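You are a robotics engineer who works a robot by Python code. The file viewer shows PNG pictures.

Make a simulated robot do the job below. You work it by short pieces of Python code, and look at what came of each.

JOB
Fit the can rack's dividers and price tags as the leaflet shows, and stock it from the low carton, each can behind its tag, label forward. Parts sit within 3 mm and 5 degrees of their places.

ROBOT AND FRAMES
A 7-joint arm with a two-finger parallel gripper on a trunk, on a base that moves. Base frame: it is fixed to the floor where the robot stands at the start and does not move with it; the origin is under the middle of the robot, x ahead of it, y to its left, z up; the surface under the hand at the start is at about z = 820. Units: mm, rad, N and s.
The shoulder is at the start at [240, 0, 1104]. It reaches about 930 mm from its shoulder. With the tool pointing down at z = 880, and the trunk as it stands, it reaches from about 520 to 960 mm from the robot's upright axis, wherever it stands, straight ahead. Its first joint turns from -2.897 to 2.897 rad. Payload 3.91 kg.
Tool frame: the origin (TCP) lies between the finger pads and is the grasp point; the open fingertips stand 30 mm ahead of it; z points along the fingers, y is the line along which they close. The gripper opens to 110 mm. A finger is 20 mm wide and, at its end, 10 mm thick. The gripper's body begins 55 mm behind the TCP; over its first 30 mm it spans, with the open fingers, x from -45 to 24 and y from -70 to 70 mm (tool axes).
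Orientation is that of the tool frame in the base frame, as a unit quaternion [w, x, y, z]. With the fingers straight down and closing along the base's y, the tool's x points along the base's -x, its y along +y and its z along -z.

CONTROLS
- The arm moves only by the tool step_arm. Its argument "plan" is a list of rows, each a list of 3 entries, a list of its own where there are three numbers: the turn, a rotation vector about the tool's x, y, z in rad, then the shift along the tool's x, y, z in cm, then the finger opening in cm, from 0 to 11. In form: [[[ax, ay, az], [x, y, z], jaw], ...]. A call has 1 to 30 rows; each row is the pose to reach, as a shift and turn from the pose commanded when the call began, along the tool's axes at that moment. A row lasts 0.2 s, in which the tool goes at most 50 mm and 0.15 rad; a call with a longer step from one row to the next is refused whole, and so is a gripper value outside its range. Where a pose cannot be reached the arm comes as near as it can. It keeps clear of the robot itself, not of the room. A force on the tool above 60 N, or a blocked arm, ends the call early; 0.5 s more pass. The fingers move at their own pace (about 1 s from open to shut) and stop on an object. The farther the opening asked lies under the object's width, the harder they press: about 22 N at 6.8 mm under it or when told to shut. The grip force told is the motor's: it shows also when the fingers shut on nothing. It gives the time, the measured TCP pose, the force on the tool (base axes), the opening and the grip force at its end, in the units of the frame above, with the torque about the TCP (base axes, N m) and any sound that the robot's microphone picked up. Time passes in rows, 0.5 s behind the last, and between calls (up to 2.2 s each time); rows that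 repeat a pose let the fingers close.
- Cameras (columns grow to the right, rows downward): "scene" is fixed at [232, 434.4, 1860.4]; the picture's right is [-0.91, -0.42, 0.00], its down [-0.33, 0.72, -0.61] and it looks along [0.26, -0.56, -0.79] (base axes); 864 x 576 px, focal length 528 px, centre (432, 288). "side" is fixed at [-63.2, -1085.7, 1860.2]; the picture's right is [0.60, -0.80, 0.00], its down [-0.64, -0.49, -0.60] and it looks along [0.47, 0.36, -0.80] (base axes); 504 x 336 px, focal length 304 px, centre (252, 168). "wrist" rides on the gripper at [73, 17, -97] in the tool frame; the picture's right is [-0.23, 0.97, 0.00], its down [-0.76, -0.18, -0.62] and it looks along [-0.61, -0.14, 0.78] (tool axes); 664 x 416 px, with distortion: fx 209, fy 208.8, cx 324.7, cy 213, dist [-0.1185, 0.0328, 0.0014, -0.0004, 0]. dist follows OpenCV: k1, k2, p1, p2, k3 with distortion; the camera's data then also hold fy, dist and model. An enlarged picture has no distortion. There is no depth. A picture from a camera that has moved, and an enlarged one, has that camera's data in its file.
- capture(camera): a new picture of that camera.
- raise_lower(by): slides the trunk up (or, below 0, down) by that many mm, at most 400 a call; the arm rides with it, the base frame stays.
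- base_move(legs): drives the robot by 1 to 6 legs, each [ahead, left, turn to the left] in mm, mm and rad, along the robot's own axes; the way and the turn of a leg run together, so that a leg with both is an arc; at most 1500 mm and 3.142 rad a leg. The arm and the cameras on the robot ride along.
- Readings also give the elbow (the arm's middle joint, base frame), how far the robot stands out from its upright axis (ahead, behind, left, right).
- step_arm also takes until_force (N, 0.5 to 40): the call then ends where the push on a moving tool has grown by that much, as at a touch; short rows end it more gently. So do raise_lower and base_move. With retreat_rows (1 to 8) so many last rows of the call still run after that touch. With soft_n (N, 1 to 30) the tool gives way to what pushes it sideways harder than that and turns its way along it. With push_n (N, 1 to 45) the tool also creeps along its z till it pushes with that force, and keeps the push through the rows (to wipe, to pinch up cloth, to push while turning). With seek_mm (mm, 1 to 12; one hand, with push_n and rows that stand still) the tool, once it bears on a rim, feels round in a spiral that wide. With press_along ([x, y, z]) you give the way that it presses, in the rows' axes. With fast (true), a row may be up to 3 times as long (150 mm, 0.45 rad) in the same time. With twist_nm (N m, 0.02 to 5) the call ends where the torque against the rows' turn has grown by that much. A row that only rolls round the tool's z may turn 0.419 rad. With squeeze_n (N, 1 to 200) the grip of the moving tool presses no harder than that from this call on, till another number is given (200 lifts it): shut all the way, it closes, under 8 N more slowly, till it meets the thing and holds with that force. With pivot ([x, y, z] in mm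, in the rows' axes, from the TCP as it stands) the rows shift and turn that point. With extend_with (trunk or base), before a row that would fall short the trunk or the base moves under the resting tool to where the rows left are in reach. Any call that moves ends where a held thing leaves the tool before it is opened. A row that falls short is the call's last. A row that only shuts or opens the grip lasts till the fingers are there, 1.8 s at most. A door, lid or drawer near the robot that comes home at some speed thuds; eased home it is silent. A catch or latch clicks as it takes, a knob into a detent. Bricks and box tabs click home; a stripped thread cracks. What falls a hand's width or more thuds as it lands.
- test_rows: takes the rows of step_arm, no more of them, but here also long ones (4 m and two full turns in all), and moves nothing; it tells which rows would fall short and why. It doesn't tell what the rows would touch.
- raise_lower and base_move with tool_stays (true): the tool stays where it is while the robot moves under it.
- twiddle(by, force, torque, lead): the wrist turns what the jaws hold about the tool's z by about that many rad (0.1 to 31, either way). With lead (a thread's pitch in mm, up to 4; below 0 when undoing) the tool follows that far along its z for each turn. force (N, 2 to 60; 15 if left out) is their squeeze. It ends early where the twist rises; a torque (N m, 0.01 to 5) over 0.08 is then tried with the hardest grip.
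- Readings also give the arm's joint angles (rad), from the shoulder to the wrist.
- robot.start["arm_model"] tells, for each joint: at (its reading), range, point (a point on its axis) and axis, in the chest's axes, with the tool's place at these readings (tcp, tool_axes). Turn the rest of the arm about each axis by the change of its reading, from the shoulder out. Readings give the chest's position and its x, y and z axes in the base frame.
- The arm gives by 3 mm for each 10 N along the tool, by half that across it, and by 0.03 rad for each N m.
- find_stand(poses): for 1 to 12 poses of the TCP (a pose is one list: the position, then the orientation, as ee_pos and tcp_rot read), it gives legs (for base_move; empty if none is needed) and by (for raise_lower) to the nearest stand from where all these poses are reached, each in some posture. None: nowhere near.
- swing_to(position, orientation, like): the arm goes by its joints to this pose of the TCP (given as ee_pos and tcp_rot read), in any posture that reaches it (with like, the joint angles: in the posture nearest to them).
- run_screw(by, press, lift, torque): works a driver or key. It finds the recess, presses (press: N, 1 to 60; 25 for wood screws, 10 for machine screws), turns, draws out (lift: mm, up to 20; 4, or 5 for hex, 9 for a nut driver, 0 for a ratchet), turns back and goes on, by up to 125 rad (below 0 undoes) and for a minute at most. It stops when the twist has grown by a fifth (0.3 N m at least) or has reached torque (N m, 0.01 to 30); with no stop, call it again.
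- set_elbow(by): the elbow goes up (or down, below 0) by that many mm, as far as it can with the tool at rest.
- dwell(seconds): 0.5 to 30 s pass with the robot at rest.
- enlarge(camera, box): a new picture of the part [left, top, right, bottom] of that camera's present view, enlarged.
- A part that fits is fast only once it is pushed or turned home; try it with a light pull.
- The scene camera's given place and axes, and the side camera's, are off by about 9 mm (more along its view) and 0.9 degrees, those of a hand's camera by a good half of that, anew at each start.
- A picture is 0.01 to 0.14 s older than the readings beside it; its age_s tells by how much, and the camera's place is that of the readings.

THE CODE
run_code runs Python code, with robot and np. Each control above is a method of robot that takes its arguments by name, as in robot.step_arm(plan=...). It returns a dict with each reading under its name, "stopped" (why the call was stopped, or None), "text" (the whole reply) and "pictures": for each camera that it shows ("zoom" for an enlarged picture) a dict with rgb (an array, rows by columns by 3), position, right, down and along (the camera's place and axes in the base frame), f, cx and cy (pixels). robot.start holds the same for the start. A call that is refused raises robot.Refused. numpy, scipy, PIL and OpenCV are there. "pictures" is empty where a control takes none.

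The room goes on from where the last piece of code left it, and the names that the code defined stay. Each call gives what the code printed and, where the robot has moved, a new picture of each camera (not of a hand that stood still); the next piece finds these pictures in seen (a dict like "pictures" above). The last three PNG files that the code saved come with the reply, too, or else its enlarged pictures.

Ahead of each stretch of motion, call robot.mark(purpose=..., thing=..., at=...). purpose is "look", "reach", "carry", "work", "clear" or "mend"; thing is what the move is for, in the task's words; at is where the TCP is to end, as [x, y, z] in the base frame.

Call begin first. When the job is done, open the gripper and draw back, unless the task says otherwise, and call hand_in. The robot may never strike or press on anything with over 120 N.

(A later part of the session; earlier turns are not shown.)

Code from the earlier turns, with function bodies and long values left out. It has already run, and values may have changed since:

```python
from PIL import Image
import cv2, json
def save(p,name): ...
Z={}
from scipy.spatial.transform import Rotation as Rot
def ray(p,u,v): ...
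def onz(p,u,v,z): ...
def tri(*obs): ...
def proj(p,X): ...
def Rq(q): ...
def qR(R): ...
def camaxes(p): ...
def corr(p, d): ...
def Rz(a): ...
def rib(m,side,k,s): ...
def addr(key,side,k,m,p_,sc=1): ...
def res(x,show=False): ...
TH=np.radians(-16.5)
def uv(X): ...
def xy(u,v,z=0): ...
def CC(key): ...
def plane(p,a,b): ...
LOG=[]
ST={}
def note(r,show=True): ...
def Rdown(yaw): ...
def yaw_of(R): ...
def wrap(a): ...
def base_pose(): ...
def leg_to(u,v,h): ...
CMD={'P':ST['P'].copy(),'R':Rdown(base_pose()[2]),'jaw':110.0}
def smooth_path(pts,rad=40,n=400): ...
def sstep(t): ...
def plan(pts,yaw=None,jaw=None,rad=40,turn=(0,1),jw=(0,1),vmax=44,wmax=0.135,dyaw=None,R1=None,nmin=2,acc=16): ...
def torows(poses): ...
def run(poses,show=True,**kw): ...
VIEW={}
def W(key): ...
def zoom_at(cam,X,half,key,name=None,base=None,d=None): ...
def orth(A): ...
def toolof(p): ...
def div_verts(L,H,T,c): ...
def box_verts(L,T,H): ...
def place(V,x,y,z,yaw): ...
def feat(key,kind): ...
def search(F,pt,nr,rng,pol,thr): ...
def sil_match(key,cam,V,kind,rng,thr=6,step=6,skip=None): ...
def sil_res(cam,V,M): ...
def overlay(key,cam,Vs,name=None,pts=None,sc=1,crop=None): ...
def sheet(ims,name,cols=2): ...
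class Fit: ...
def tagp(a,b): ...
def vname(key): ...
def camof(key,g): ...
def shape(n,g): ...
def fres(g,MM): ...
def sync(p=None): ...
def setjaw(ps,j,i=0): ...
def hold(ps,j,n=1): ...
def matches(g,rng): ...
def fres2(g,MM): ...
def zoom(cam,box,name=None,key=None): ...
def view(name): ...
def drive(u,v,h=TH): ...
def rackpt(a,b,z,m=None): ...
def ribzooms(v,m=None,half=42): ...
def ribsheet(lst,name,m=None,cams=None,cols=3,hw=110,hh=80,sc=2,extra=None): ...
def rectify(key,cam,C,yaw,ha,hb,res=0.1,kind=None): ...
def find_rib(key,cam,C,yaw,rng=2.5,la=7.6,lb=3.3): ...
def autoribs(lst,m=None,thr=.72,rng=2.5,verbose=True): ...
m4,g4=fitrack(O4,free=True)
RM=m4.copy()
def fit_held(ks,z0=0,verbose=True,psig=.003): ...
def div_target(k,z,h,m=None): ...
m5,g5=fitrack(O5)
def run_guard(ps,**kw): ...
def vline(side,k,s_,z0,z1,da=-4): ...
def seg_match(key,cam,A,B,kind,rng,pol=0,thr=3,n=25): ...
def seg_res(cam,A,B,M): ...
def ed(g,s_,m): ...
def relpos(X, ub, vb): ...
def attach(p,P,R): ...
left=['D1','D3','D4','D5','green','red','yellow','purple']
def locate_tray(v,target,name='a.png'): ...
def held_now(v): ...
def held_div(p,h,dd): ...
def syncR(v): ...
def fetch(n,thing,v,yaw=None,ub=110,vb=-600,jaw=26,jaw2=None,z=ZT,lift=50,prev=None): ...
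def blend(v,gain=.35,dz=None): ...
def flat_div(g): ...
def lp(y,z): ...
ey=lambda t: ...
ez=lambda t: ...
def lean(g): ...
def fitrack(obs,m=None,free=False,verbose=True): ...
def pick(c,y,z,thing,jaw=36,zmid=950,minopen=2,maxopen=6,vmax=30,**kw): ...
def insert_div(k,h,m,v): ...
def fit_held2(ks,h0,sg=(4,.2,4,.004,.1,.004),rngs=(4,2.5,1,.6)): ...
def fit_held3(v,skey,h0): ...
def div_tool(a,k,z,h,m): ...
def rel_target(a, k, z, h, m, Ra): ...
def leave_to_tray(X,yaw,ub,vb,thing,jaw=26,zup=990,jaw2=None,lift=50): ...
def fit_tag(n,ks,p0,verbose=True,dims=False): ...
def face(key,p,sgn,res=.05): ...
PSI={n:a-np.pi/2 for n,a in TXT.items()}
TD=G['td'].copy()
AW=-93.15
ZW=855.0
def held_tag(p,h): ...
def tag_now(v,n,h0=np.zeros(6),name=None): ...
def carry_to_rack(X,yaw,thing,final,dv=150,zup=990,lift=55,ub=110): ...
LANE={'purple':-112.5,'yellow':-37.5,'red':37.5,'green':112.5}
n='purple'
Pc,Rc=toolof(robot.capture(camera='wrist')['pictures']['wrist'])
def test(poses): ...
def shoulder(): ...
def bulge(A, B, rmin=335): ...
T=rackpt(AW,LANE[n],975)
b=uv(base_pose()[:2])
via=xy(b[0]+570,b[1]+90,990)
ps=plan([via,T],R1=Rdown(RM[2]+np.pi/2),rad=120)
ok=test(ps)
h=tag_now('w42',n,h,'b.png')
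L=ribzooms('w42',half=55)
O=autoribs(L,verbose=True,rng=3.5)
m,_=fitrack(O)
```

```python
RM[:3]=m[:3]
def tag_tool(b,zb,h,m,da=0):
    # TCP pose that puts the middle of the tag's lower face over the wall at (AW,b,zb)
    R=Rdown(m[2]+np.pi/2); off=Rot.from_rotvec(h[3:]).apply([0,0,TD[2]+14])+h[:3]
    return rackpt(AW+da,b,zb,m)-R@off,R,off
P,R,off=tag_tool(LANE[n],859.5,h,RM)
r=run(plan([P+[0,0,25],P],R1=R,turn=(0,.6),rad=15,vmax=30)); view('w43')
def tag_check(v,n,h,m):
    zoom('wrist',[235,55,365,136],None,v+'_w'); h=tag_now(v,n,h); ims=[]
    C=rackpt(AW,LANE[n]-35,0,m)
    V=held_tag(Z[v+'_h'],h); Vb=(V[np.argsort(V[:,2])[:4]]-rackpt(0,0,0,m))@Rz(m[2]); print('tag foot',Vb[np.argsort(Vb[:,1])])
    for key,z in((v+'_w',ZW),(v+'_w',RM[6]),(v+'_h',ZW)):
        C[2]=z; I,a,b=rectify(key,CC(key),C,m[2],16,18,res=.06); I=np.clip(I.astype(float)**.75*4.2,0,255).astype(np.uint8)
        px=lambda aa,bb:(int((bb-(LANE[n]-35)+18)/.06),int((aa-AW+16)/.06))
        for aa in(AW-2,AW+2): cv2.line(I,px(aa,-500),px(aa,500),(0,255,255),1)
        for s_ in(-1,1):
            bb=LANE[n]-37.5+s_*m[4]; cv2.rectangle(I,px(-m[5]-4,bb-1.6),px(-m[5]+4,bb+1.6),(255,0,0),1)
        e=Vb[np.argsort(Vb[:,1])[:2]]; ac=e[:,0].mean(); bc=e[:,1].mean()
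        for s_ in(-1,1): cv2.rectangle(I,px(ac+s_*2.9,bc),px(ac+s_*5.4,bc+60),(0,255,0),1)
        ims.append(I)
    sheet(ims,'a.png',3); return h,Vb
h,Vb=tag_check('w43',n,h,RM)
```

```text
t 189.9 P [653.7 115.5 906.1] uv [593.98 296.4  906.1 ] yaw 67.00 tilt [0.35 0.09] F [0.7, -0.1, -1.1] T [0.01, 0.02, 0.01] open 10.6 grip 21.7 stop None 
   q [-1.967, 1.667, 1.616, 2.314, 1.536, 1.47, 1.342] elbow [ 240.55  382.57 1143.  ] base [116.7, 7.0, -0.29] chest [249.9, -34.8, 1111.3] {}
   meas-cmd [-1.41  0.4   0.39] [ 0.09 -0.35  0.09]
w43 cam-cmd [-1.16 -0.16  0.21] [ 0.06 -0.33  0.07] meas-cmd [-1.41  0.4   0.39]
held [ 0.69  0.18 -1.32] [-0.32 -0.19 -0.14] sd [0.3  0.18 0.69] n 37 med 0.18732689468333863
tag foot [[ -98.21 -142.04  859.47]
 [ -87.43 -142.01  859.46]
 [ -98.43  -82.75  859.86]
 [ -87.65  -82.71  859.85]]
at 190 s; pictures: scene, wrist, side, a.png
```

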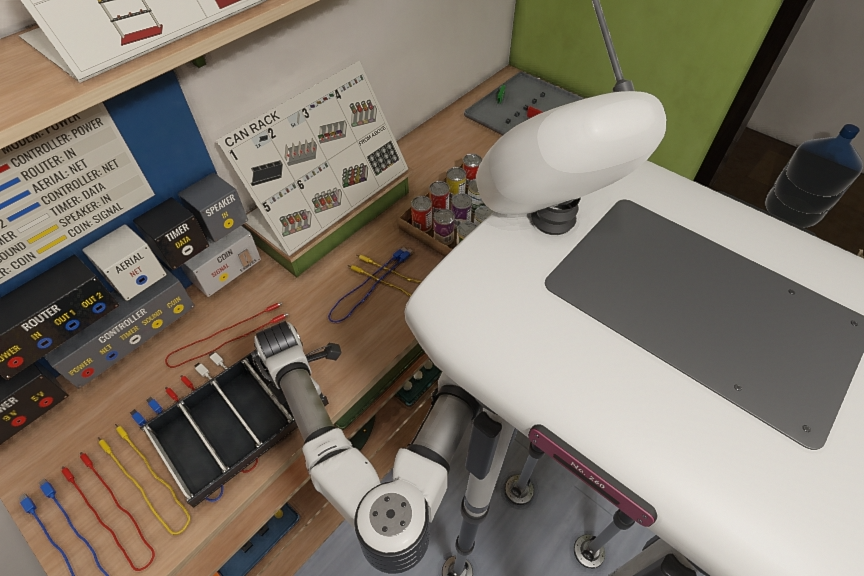

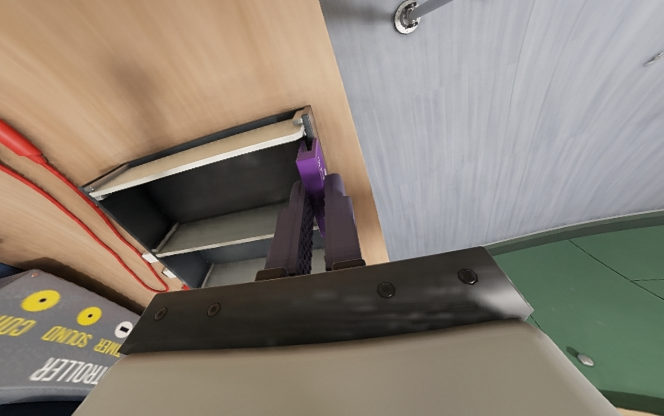

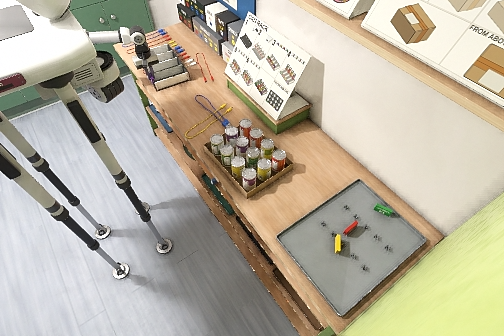

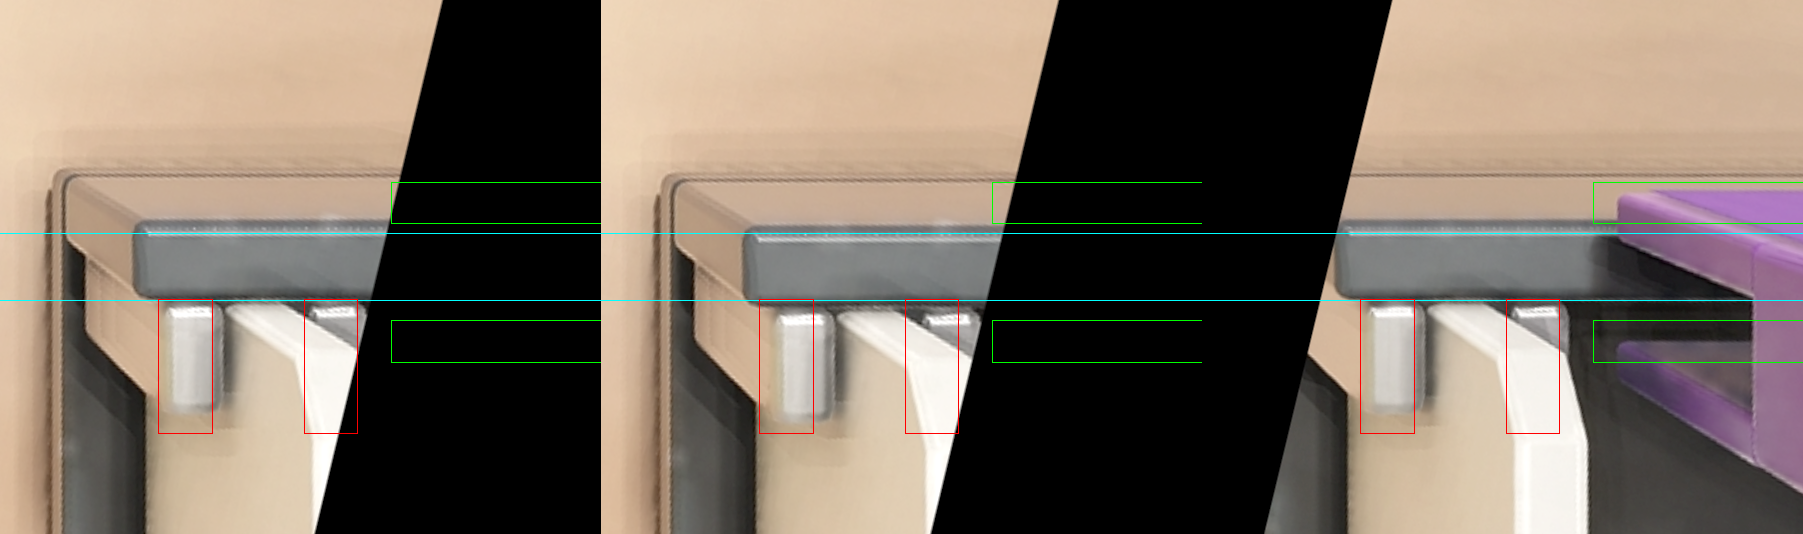

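```python
def seat_tag(n,da,db,dyaw=0):
    P=CMD['P']+Rz(RM[2])@np.array([da,db,0]); R=Rz(np.radians(dyaw))@CMD['R']; z=P[2]
    robot.mark(purpose='work',thing=n+' price tag',at=[*P[:2].tolist(),881.])
    r=run_guard([(P-[0,0,d],R,0) for d in(1,2.5,5,9,14,19,23,26,28,30)],until_force=5); print('z',CMD['P'][2])
    zoom('wrist',[235,85,385,179],'b.png'); p=zoom('side',[135,42,205,100],None,'sx'); Image.fromarray(p['rgb']).resize((1008,672),Image.BICUBIC).save('c.png'); return r
r=seat_tag(n,-.72,.9,-.2)
```

```text
t 191.5 P [653.7 116.7 899. ] uv [593.64 297.56 899.  ] yaw 66.59 tilt [-0.19 -0.13] F [-0.7, -0.4, 0.8] T [0.03, 0.06, 0.01] open 10.6 grip 21.3 stop stopped in row 6: the force on the tool changed by as much as was asked; the commanded pose now lies on the row's line, as far along as the tool got 
   q [-1.963, 1.66, 1.634, 2.304, 1.543, 1.466, 1.358] elbow [ 246.06  381.91 1143.6 ] base [116.7, 7.0, -0.29] chest [249.8, -34.8, 1111.2] {}
['t: 191.5', 'ee_pos: [653.7, 116.7, 899.0]'] ["stopped in row 6: the force on the tool changed by as much as was asked; the commanded pose now lies on the row's line, as far along as the tool got"]
z 899.0089743861115
at 191 s; pictures: scene, wrist, side, b.png, c.png
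```

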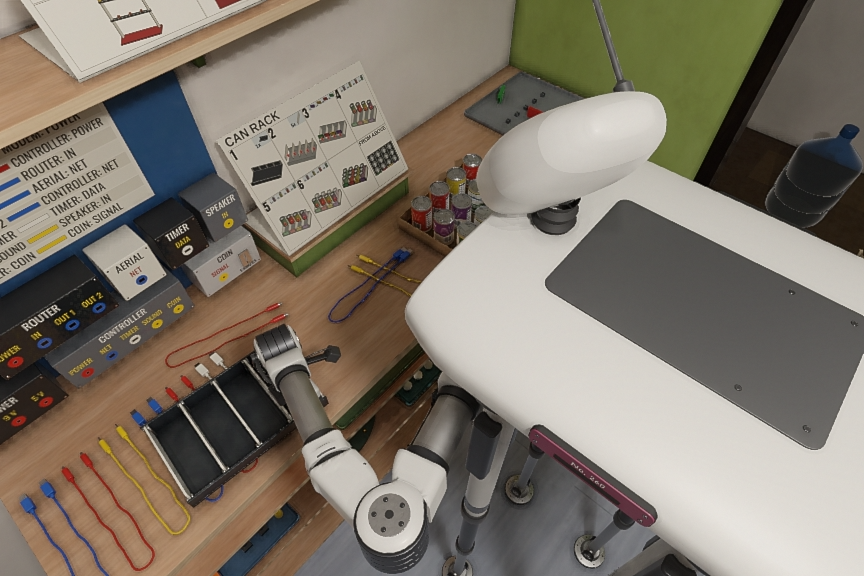

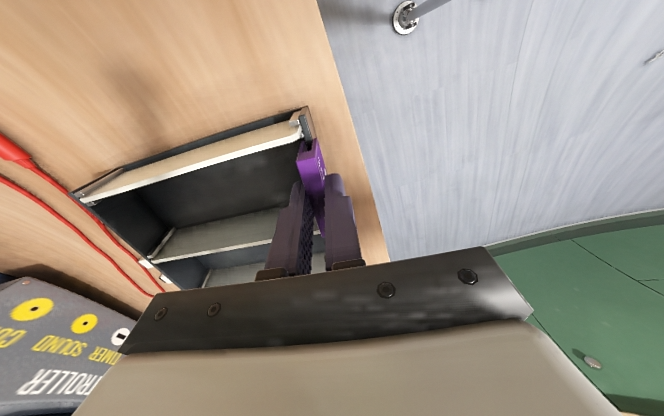

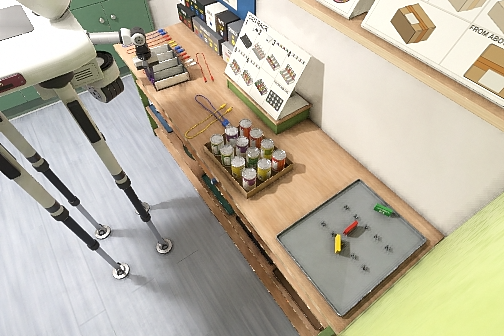

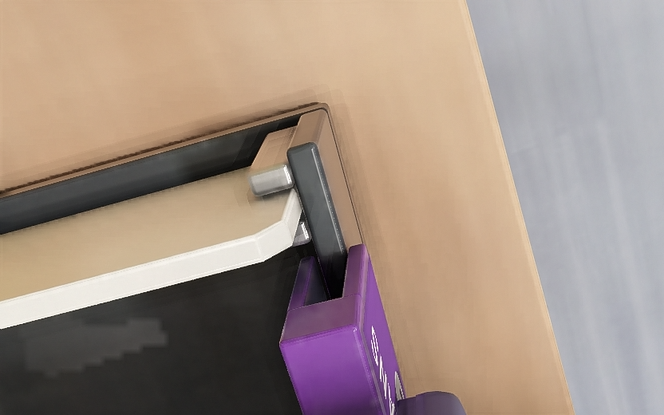

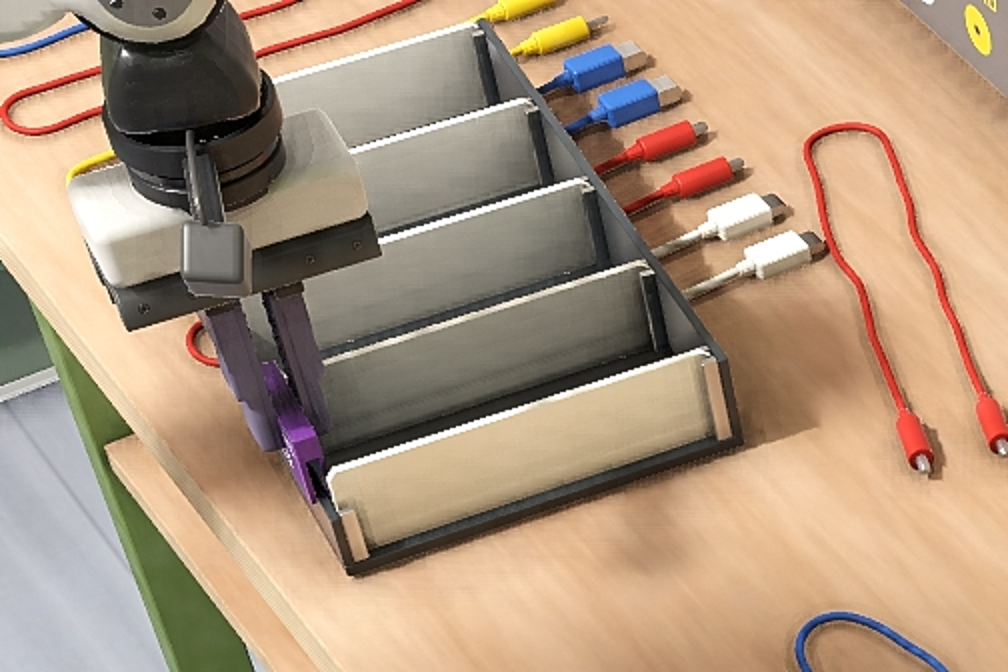

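```python
view('w44')
ZW=852.5
h,Vb=tag_check('w44',n,h,RM)
zoom('wrist',[280,100,345,160],'b.png','w44_z');
```

```text
w44 cam-cmd [-1.    1.5   0.01] [-0.07  0.15 -0.27] meas-cmd [-1.1   0.49 -0.01]
held [ 0.76  0.19 -1.45] [-0.32 -0.29 -0.16] sd [0.3  0.18 0.69] n 36 med 0.17938428612095736
tag foot [[ -88.75 -141.38  852.97]
 [ -99.53 -141.33  853.05]
 [ -88.44  -82.09  853.15]
 [ -99.22  -82.03  853.23]]
at 191 s; pictures: a.png, b.png
```

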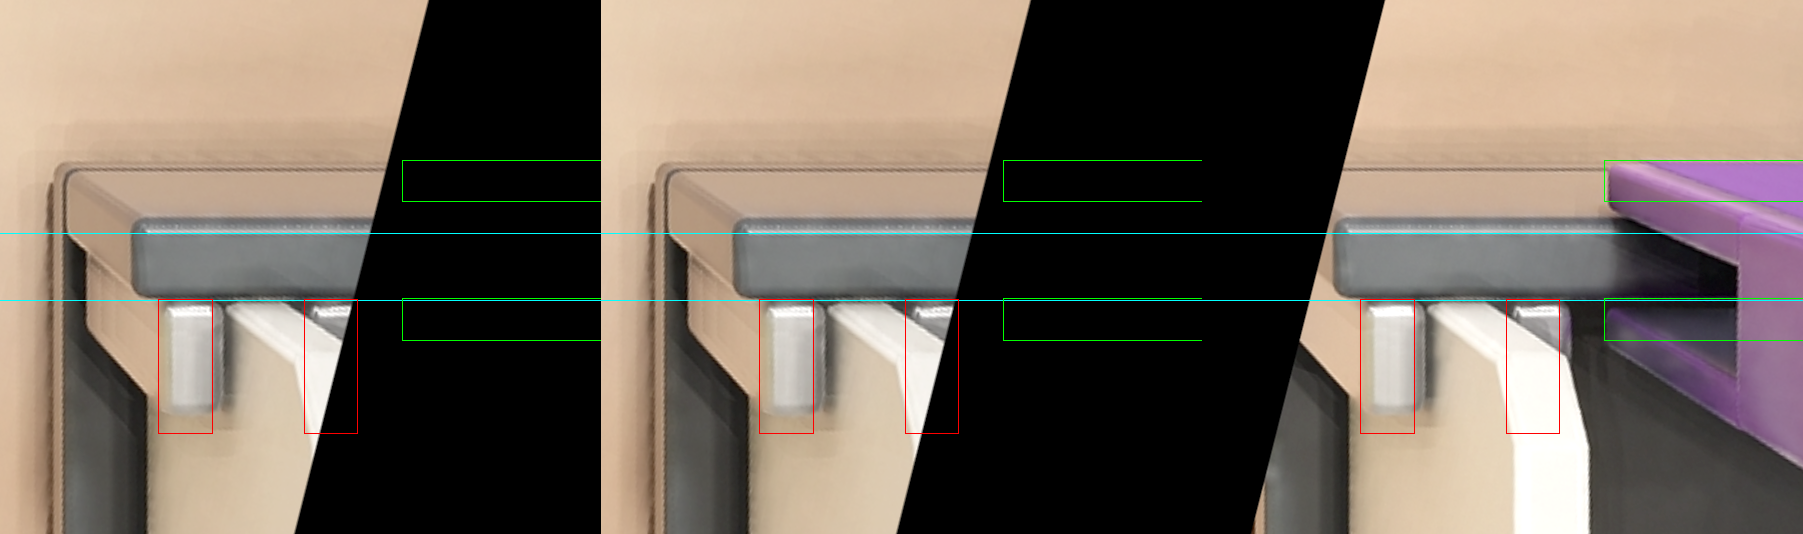

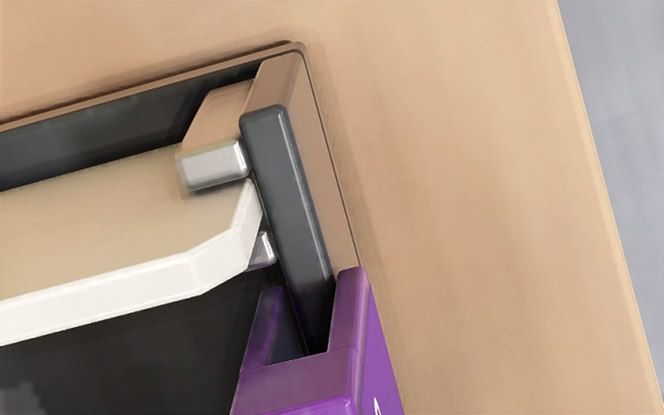

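```python
def onb(cam,px,m,b):
    o,d=ray(cam,*px); R_=Rz(m[2]); o=(o-rackpt(0,0,0,m))@R_; d=d@R_; return o+d*(b-o[1])/d[1]
cam=CC('w4_f0'); print(onb(cam,(252,159.5),m4,-157.9),onb(cam,(272,187),m4,-157.9))
cam=CC('w5_f0'); print(onb(cam,(202+1,121+19),m5,-157.9),onb(cam,(202+29,121+59),m5,-157.9))
ims=[]
for key,mm in(('w4_f0',m4),('w5_f0',m5)):
    for z in(852.3,854,856):
        I,a,b=rectify(key,CC(key),rackpt(AW,-150,z,mm),mm[2],10,13,res=.06); I=np.ascontiguousarray(I)
        cv2.line(I,(int((-157.9+163)/.06),0),(int((-157.9+163)/.06),400),(0,255,255),1); cv2.putText(I,f'{key} {z}',(4,16),0,.5,(255,255,0),1)
        for aa in(-2,2): cv2.line(I,(0,int((10+aa)/.06)),(500,int((10+aa)/.06)),(0,255,255),1)
        ims.append(I)
sheet(ims,'a.png',3)
```

```text
[ -95.7  -157.9   851.68] [ -91.25 -157.9   851.54]
[ -96.2  -157.9   851.11] [ -91.7  -157.9   852.05]
at 191 s; pictures: a.png
```

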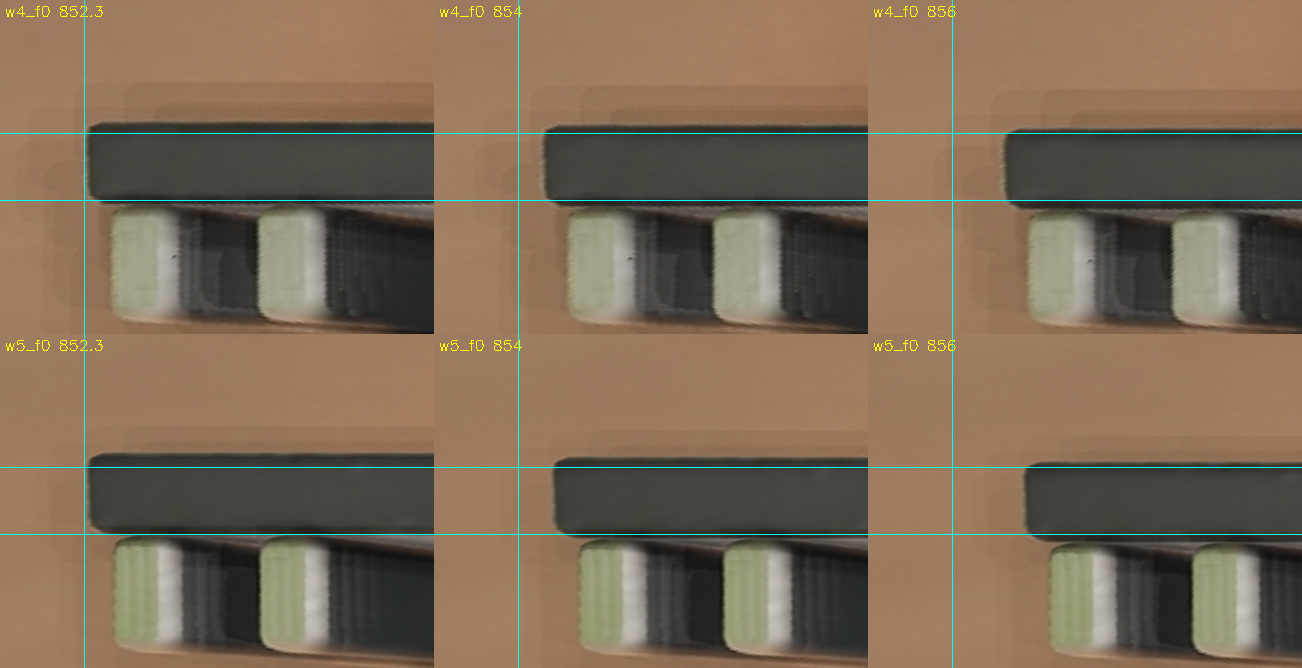

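```python
AW=-93.5; ZW=852.3
P=CMD['P']+Rz(RM[2])@np.array([0,-.9,0]); R=Rz(np.radians(.2))@CMD['R']
r=run_guard([(P+[0,0,1.2],R,0)]+[(P-[0,0,d],R,0) for d in(0,2,5,10,15,19,22,24,26)],until_force=5); print('z',CMD['P'][2])
view('w45'); h,Vb=tag_check('w45',n,h,RM); zoom('wrist',[280,100,345,160],'b.png');
```

```text
t 193.8 P [652.1 116.1 878.1] uv [592.27 296.53 878.1 ] yaw 67.16 tilt [-0.13 -0.22] F [-2.2, -0.1, 0.7] T [-0.04, 0.04, 0.0] open 10.6 grip 21.8 stop stopped in row 9: the force on the tool changed by as much as was asked; the commanded pose now lies on the row's line, as far along as the tool got 
   q [-1.958, 1.639, 1.686, 2.302, 1.592, 1.44, 1.344] elbow [ 246.11  383.18 1129.2 ] base [116.7, 7.0, -0.29] chest [249.6, -34.9, 1111.3] {'heard': 'snap'}
['t: 193.8', 'ee_pos: [652.1, 116.1, 878.1]'] ['heard: snap', "stopped in row 9: the force on the tool changed by as much as was asked; the commanded pose now lies on the row's line, as far along as the tool got"]
z 878.1951875496751
w45 cam-cmd [-1.44  0.47  0.1 ] [-0.2   0.26  0.01] meas-cmd [-2.35  0.72 -0.1 ]
held [ 0.67  0.21 -1.31] [-0.22 -0.27 -0.1 ] sd [0.31 0.18 0.7 ] n 29 med 0.09970540943709416
tag foot [[ -99.28 -142.33  832.19]
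 [ -88.5  -142.31  832.12]
 [ -99.39  -83.04  832.17]
 [ -88.61  -83.02  832.1 ]]
at 194 s; pictures: scene, wrist, side, a.png, b.png
```

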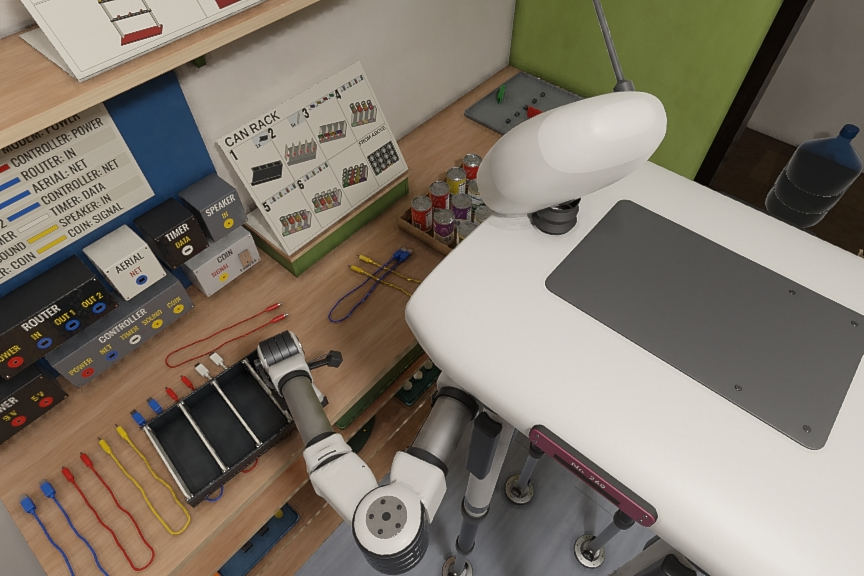

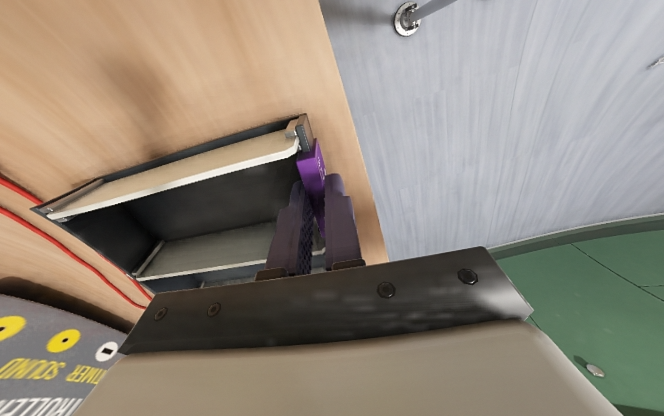

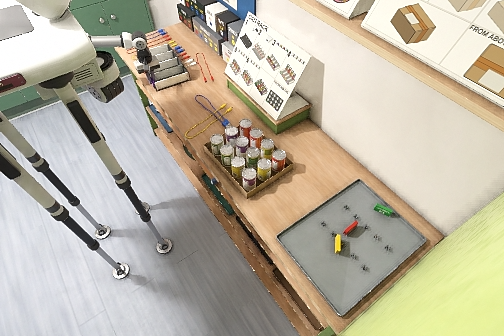

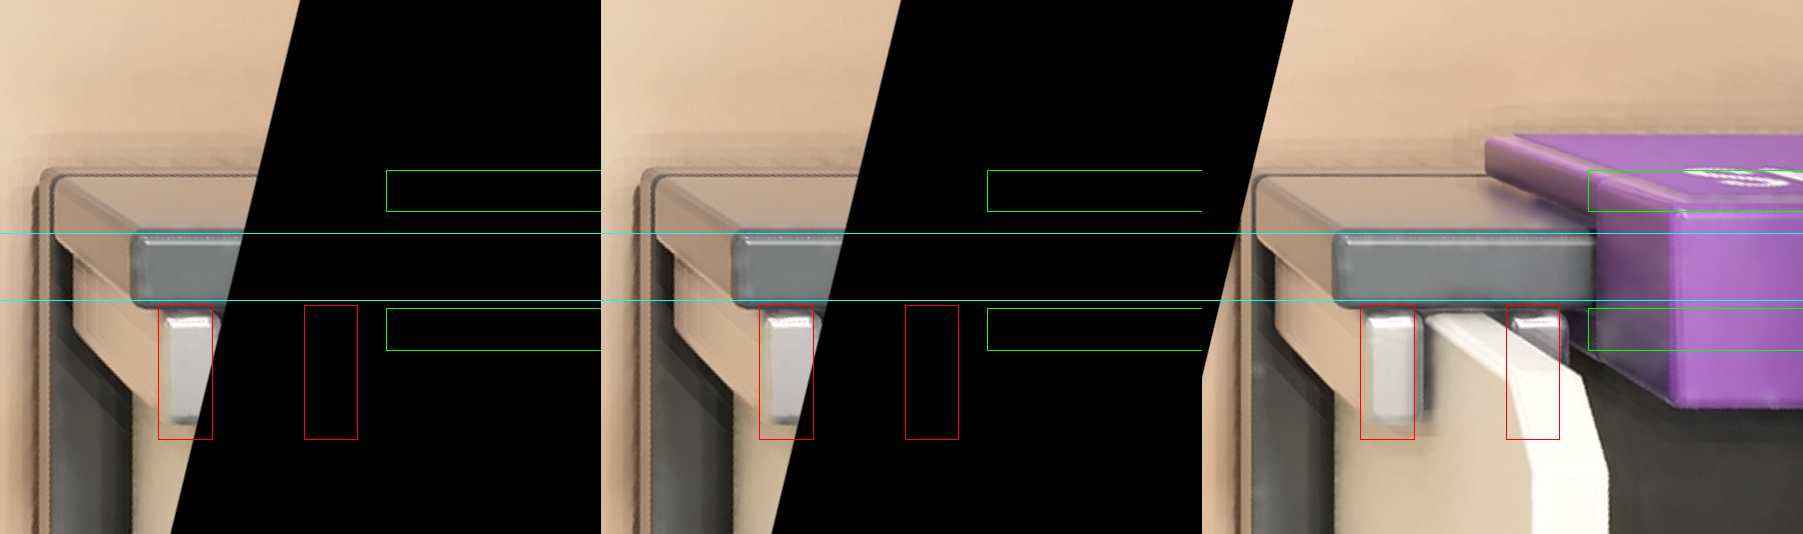

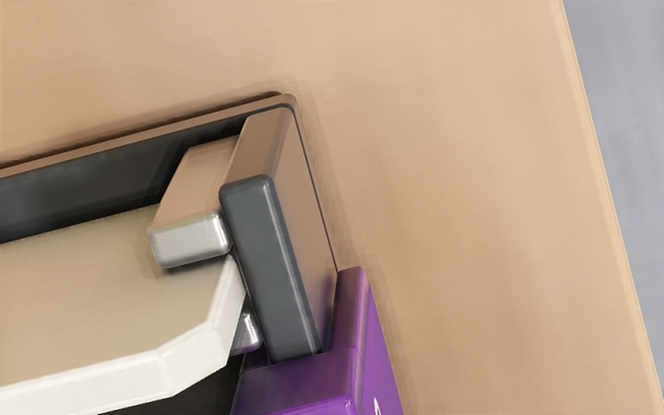

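```python
def tug(d=1.6):
    P=CMD['P'].copy(); R=CMD['R']; z0=ST['P'][2]
    r=run_guard([(P+[0,0,d],R,0)]*4); return r
r=tug(); print(r['text']); zoom('wrist',[280,100,345,160],'b.png');
```

```text
t 194.7 P [652.1 116.1 878.1] uv [592.27 296.53 878.1 ] yaw 67.16 tilt [-0.13 -0.22] F [-3.8, 2.0, -5.0] T [-0.09, 0.02, 0.0] open 10.6 grip 22.1 stop None 
   q [-1.957, 1.639, 1.686, 2.304, 1.59, 1.442, 1.342] elbow [ 248.25  385.79 1129.7 ] base [116.7, 7.0, -0.288] chest [249.9, -34.6, 1111.3] {}
 ['mean force: [-4.07, 1.25, -4.44]']
t: 194.7
ee_pos: [652.1, 116.1, 878.1]
tcp_rot: [-0.002, -0.553, 0.833, -0.001]
force: [-3.8, 2.0, -5.0]
mean force: [-4.07, 1.25, -4.44]
wrist_torque: [-0.09, 0.02, 0.0]
opening: 10.6
gripper_force: 22.1
joint angles: [-1.957, 1.639, 1.686, 2.304, 1.59, 1.442, 1.342]
elbow: [347.6, 299.4, 1129.7]
joints allow a turn about the tool's z of: [1.571, -4.363]
trunk travel left (down, up): [-626.0, 56.0]
robot x, y, heading: [116.7, 7.0, -0.288]
stands out: [543.0, 340.0, 407.0, 340.0]
chest position: [249.9, -34.6, 1111.3]
chest axes: [[0.9596, -0.2815, 0.0001], [0.2815, 0.9596, -0.0002], [0.0, 0.0002, 1.0]]
at 195 s; pictures: scene, wrist, side, b.png
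```

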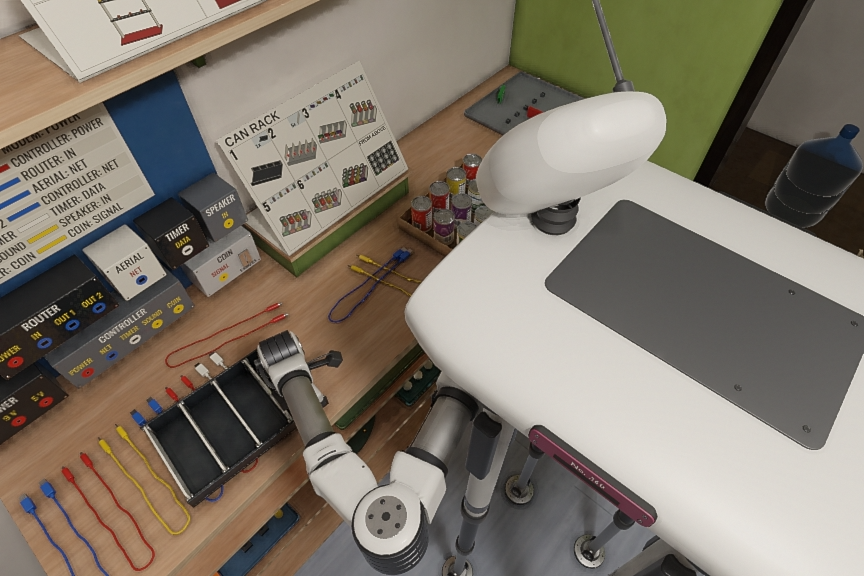

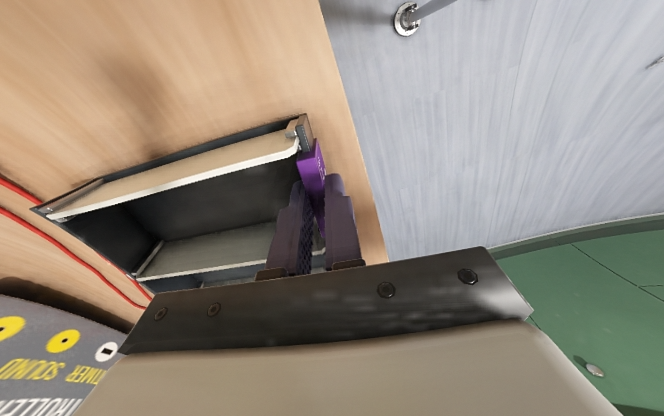

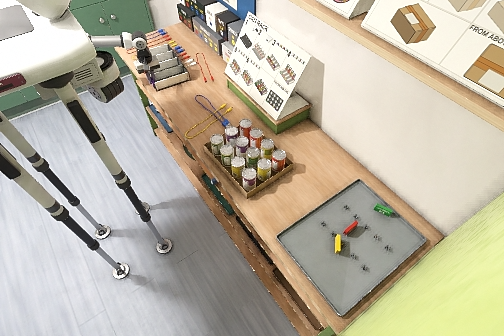

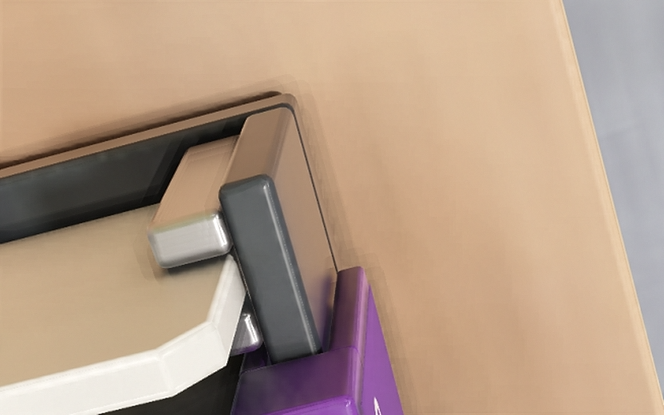

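```python
robot.mark(purpose='clear',thing='purple price tag',at=[*CMD['P'][:2].tolist(),920.])
CMD['jaw']=26; first=hold([],26,1)
T=rackpt(0,-150,903)
ps=plan([[*CMD['P'][:2],925],[*T[:2],925],T],R1=Rdown(yaw_of(CMD['R'])),rad=22,vmax=35)
ps=[(P,R,(0 if (P[2]>915 and i>1) or i>len(ps)/2 else 26)) for i,(P,R,j) in enumerate(ps)]
robot.mark(purpose='reach',thing='divider',at=T.tolist())
if test(first+ps):
    r=run(first+ps)
    robot.mark(purpose='work',thing='divider',at=(T-[0,0,2]).tolist())
    r=run_guard(hold([],0,8),push_n=36); print(toolof(robot.capture(camera='wrist')['pictures']['wrist'])[0])
    p=zoom('side',[135,42,205,100],None,'sx'); Image.fromarray(p['rgb']).resize((1008,672),Image.BICUBIC).save('c.png')
```

```text
every row is in reach
t 197.7 P [725.4  44.  904.8] uv [683.03 248.21 904.8 ] yaw 67.00 tilt [-0.06  0.1 ] F [0.6, 0.3, 0.8] T [0.0, 0.02, 0.0] open 0.0 grip 17.0 stop None 
   q [-1.649, 1.681, 1.632, 2.187, 1.518, 1.459, 1.155] elbow [ 355.51  397.96 1146.3 ] base [116.7, 7.0, -0.29] chest [249.9, -34.8, 1111.3] {}
   meas-cmd [-0.1   0.22  1.8 ] [0.1  0.06 0.09]
t 199.5 P [725.5  44.8 903.3] uv [682.9  249.01 903.3 ] yaw 67.00 tilt [0.29 0.19] F [-1.8, -0.2, 37.2] T [0.04, 0.18, -0.01] open 0.0 grip 17.2 stop None 
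   q [-1.648, 1.677, 1.641, 2.185, 1.529, 1.454, 1.154] elbow [ 355.23  399.96 1147.  ] base [116.8, 7.0, -0.29] chest [248.9, -34.4, 1111.3] {}
 ['mean force: [-1.56, 0.45, 27.41]']
[724.49  44.61 903.98]
at 200 s; pictures: scene, wrist, side, c.png
```

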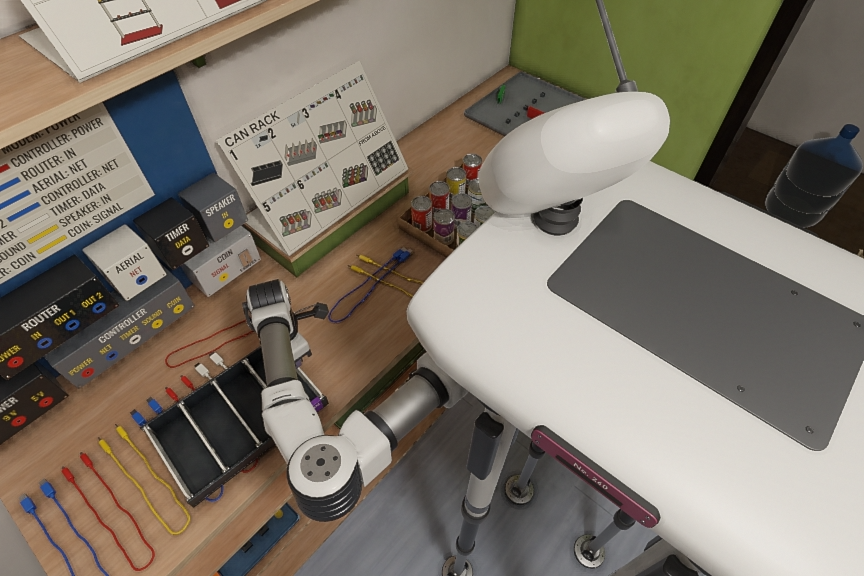

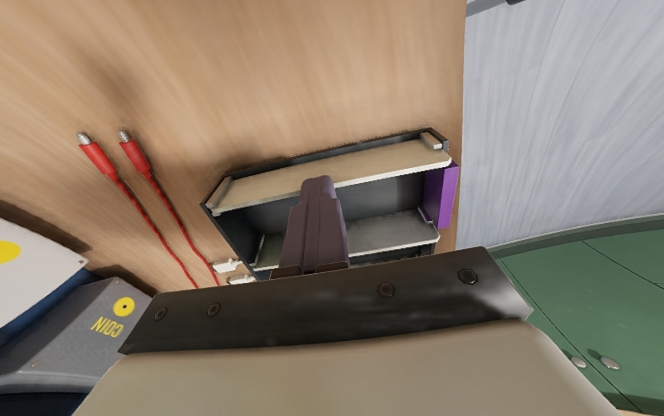

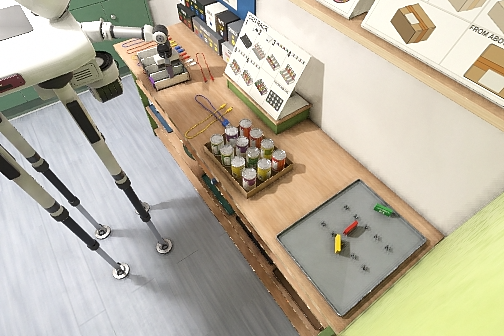

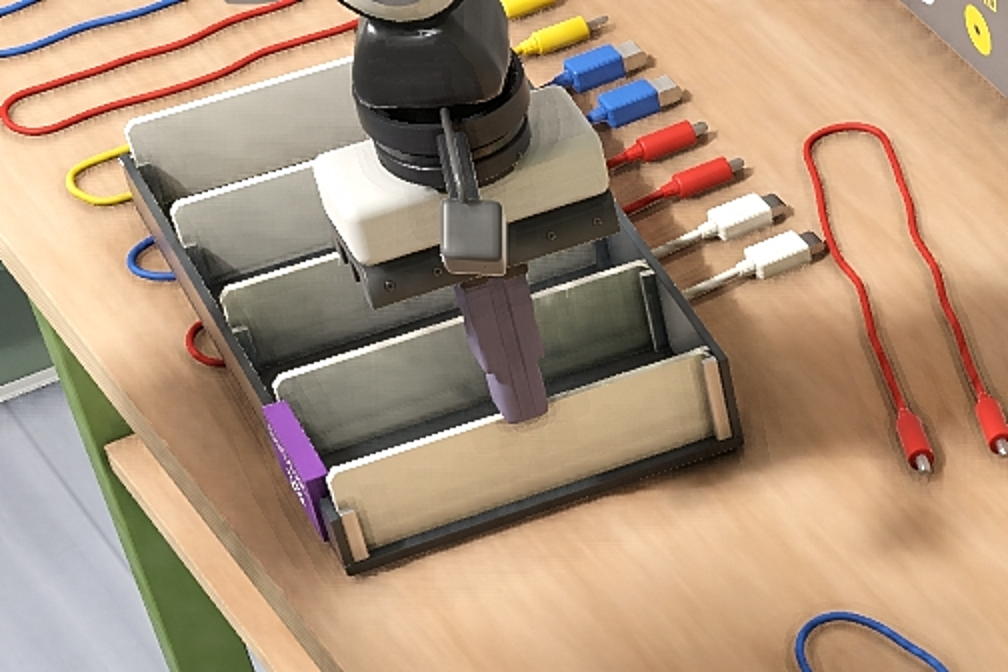

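```python
CMD['P'][2]=890.5
def leave_to_tray(X,yaw,ub,vb,thing,jaw=26,zup=990,jaw2=None,lift=50):
    robot.mark(purpose='clear',thing=thing,at=[*CMD['P'][:2].tolist(),zup])
    X=np.array([X[0],X[1],zup]); U=uv(X); U[0]=min(U[0],800); X=xy(*U)
    T=relpos(X,ub,vb); y=yaw+(base_pose()[2]-TH)
    first=hold([],jaw,1) if jaw is not None else []
    if jaw is not None: CMD['jaw']=jaw
    dy=wrap(y-yaw_of(CMD['R'])); print('dyaw',np.degrees(dy))
    A=np.array([*CMD['P'][:2],zup]); vias=bulge(A,T)
    ps=plan([A]+vias+[T],turn=(.15,1),rad=[zup-CMD['P'][2]-lift]+[120]*len(vias),R1=Rdown(y))
    if jaw2: ps=setjaw(ps,jaw2,4)
    if not test(first+ps): raise RuntimeError('out of reach')
    r=run(first+ps)
    if r['stopped']: return r
    return X
def carry_to_rack(X,yaw,thing,final,dv=150,zup=990,lift=55,ub=50):
    su=uv(X); vb=su[1]-dv; T=relpos([X[0],X[1],zup],ub,vb); y=yaw+(base_pose()[2]-TH)
    dy=wrap(y-yaw_of(CMD['R'])); print('dyaw',np.degrees(dy))
    A=np.array([*CMD['P'][:2],zup]); vias=bulge(A,T)
    ps=plan([A]+vias+[T],R1=Rdown(y),turn=(.12,1),rad=[zup-CMD['P'][2]-lift]+[120]*len(vias))
    if not test(ps): raise RuntimeError('out of reach')
    robot.mark(purpose='carry',thing=thing,at=list(map(float,final)))
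    r=run(ps)
    if r['stopped'] or r['opening']<2: return False
    r=drive(ub,vb); return not r['stopped']
n='yellow'
c,y=fetch(n,'yellow price tag','w46',yaw=PSI[n],jaw=None,jaw2=36,z=872.5,prev='divider',lift=35); blend('w46',.5)
```

```text
dyaw 140.6043857433731
every row is in reach
t 204.6 P [ 635.7 -457.7  988.8] uv [ 739.52 -258.3   988.8 ] yaw -152.46 tilt [0. 0.] F [0.2, 0.4, 0.1] T [-0.02, 0.02, -0.01] open 36.3 grip 0.1 stop None 
   q [-0.279, 1.883, 1.602, 1.829, 1.276, 1.463, -2.297] elbow [ 689.34   97.71 1220.8 ] base [116.7, 7.0, -0.288] chest [248.5, -34.0, 1112.5] {}
   meas-cmd [-0.41 -0.37 -1.2 ] [-0.    0.    0.03]
t 210.1 P [  449.9 -1074.3   987.6] uv [ 736.49 -902.28  987.6 ] yaw -152.93 tilt [0. 0.] F [1.4, -0.7, -0.4] T [-0.01, 0.01, -0.01] open 36.3 grip 0.0 stop None 
   q [-0.281, 1.883, 1.602, 1.831, 1.276, 1.463, -2.295] elbow [ 687.11 -544.05 1219.7 ] base [-66.7, -610.6, -0.295] chest [68.9, -649.6, 1110.2] {}
base at [ 110.26 -602.55    0.  ] -16.798578771363303 spread [ 2.07 -1.71  0.  ] [-0.87  1.77 -3.78] [-1.2  -0.05 -2.4 ]
w46 cam-cmd [-0.87  1.77 -3.78] [-0.04  0.01 -0.05] meas-cmd [-1.2  -0.05 -2.4 ]
tray [0.13 0.61 1.84] -0.014527607882843139 own [0.13 0.37] 0.17591311049870156 n 166 med 0.40
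[  455.93 -1069.35] 207.52850971582055
at 210 s; pictures: scene, wrist, side, a.png
```

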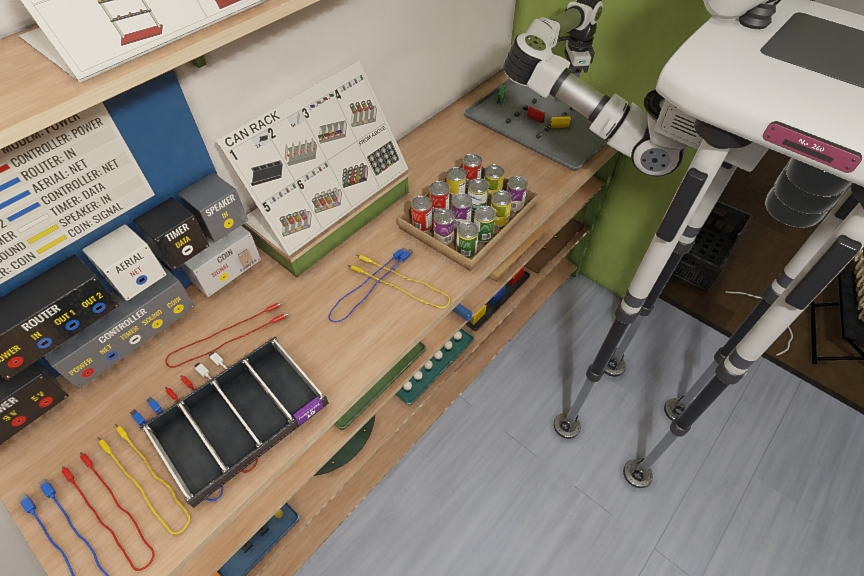

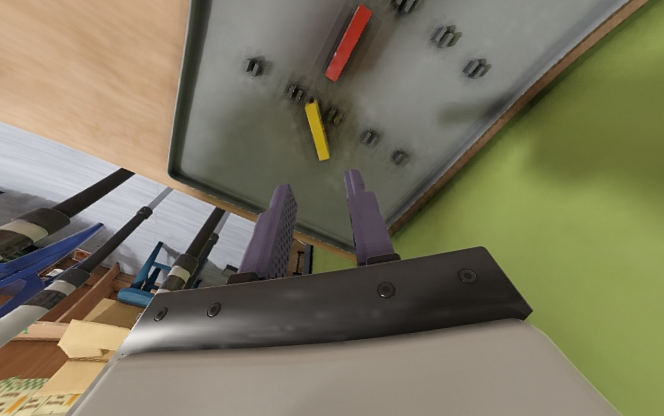

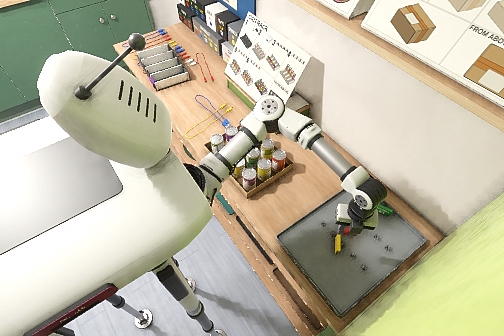

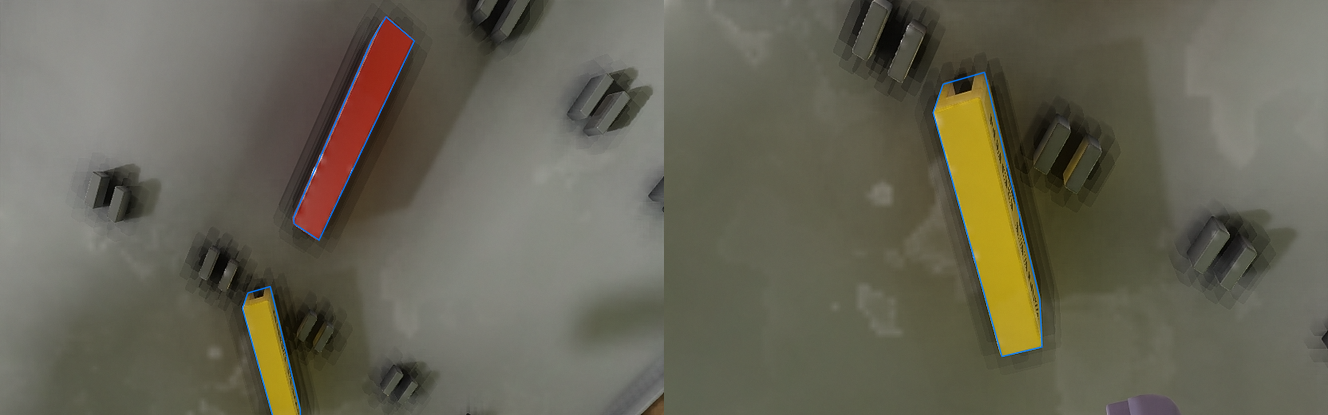

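```python
CMD['P'][2]-=.7
def tag_to_hover(n,c,y,zg,v):
    global h
    ok=pick(c,y,zg,n+' price tag',minopen=8,maxopen=13,zmid=955); print(ok)
    if not ok: return None
    left.remove(n); h=tag_now(v+'0',n,np.array([0,0,zg-871.,0,0,0]))
    if not carry_to_rack(rackpt(AW,LANE[n],990),RM[2]+np.pi/2,n+' price tag',rackpt(AW,LANE[n],878)): return None
    view(v+'1'); blend(v+'1',.5); h=tag_now(v+'1',n,h,'b.png')
    L=ribzooms(v+'1',half=55); L2=[l for l in L]; O=[o for o in autoribs(L2,verbose=False,rng=3.0,thr=.68) if o[3]==-1 or o[2]<=LANE[n]/75+1.6]
    m,_=fitrack(O); ribsheet(L,'a.png',m,cols=5,sc=1); return m
m=tag_to_hover(n,c,y,872.5,'w47')
```

```text
t 212.3 P [  455.  -1068.4   871.8] uv [ 739.7  -895.18  871.8 ] yaw -152.34 tilt [-0.08 -0.14] F [0.1, 0.1, 0.4] T [-0.02, 0.02, -0.01] open 10.6 grip 22.3 stop None 
   q [-0.262, 1.747, 1.796, 1.855, 1.459, 1.307, -2.334] elbow [ 701.94 -546.23 1166.2 ] base [-66.7, -610.8, -0.295] chest [68.8, -649.9, 1110.2] {}
   meas-cmd [-0.93  0.95 -0.7 ] [-0.14  0.08  0.13]
True
held [0.76 0.07 0.61] [-0.33  0.05 -0.13] sd [0.3  0.18 0.68] n 38 med 0.36084347186623855
dyaw -140.91895957497613
every row is in reach
t 217.1 P [ 506.4 -623.3  989.4] uv [ 662.57 -453.81  989.4 ] yaw 66.74 tilt [-0.03 -0.16] F [-0.5, -0.2, -1.2] T [0.03, 0.0, -0.04] open 10.5 grip 22.1 stop None 
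   q [-1.609, 1.641, 1.34, 2.304, 1.36, 1.691, 0.969] elbow [ 372.61 -242.46 1146.8 ] base [-66.7, -610.8, -0.295] chest [68.7, -649.3, 1110.4] {}
   meas-cmd [-1.04  2.38 -0.6 ] [-0.16  0.03  0.13]
t 223.9 P [681.7 181.  989.2] uv [602.22 367.16 989.2 ] yaw 66.90 tilt [-0.1  -0.06] F [-0.1, 0.2, -0.5] T [-0.01, 0.01, 0.0] open 10.5 grip 22.1 stop None 
   q [-1.607, 1.641, 1.34, 2.306, 1.36, 1.691, 0.965] elbow [ 309.13  577.79 1141.1 ] base [107.3, 194.3, -0.287] chest [243.2, 154.4, 1110.9] {}
base at [ 49.03 217.17   0.  ] -16.523080106218575 spread [ 0.01 -0.89  0.  ] [0.11 0.96 0.4 ] [-0.12 -0.06 -0.8 ]
w471 cam-cmd [0.11 0.96 0.4 ] [-0.17  0.02 -0.07] meas-cmd [-0.12 -0.06 -0.8 ]
held [0.92 0.12 0.22] [-0.36  0.06 -0.16] sd [0.3  0.18 0.67] n 38 med 0.21220257467856388
rack [783.73 182.61] yaw -23.152 dz [0.21] tilt [ 0.18 -0.08] shape [ 75.     4.38  87.16 852.31 868.04] sd [0.15 0.1 ] 0.048555311593960905 rms px 0.59 n=6
at 224 s; pictures: scene, wrist, side, b.png, a.png
```

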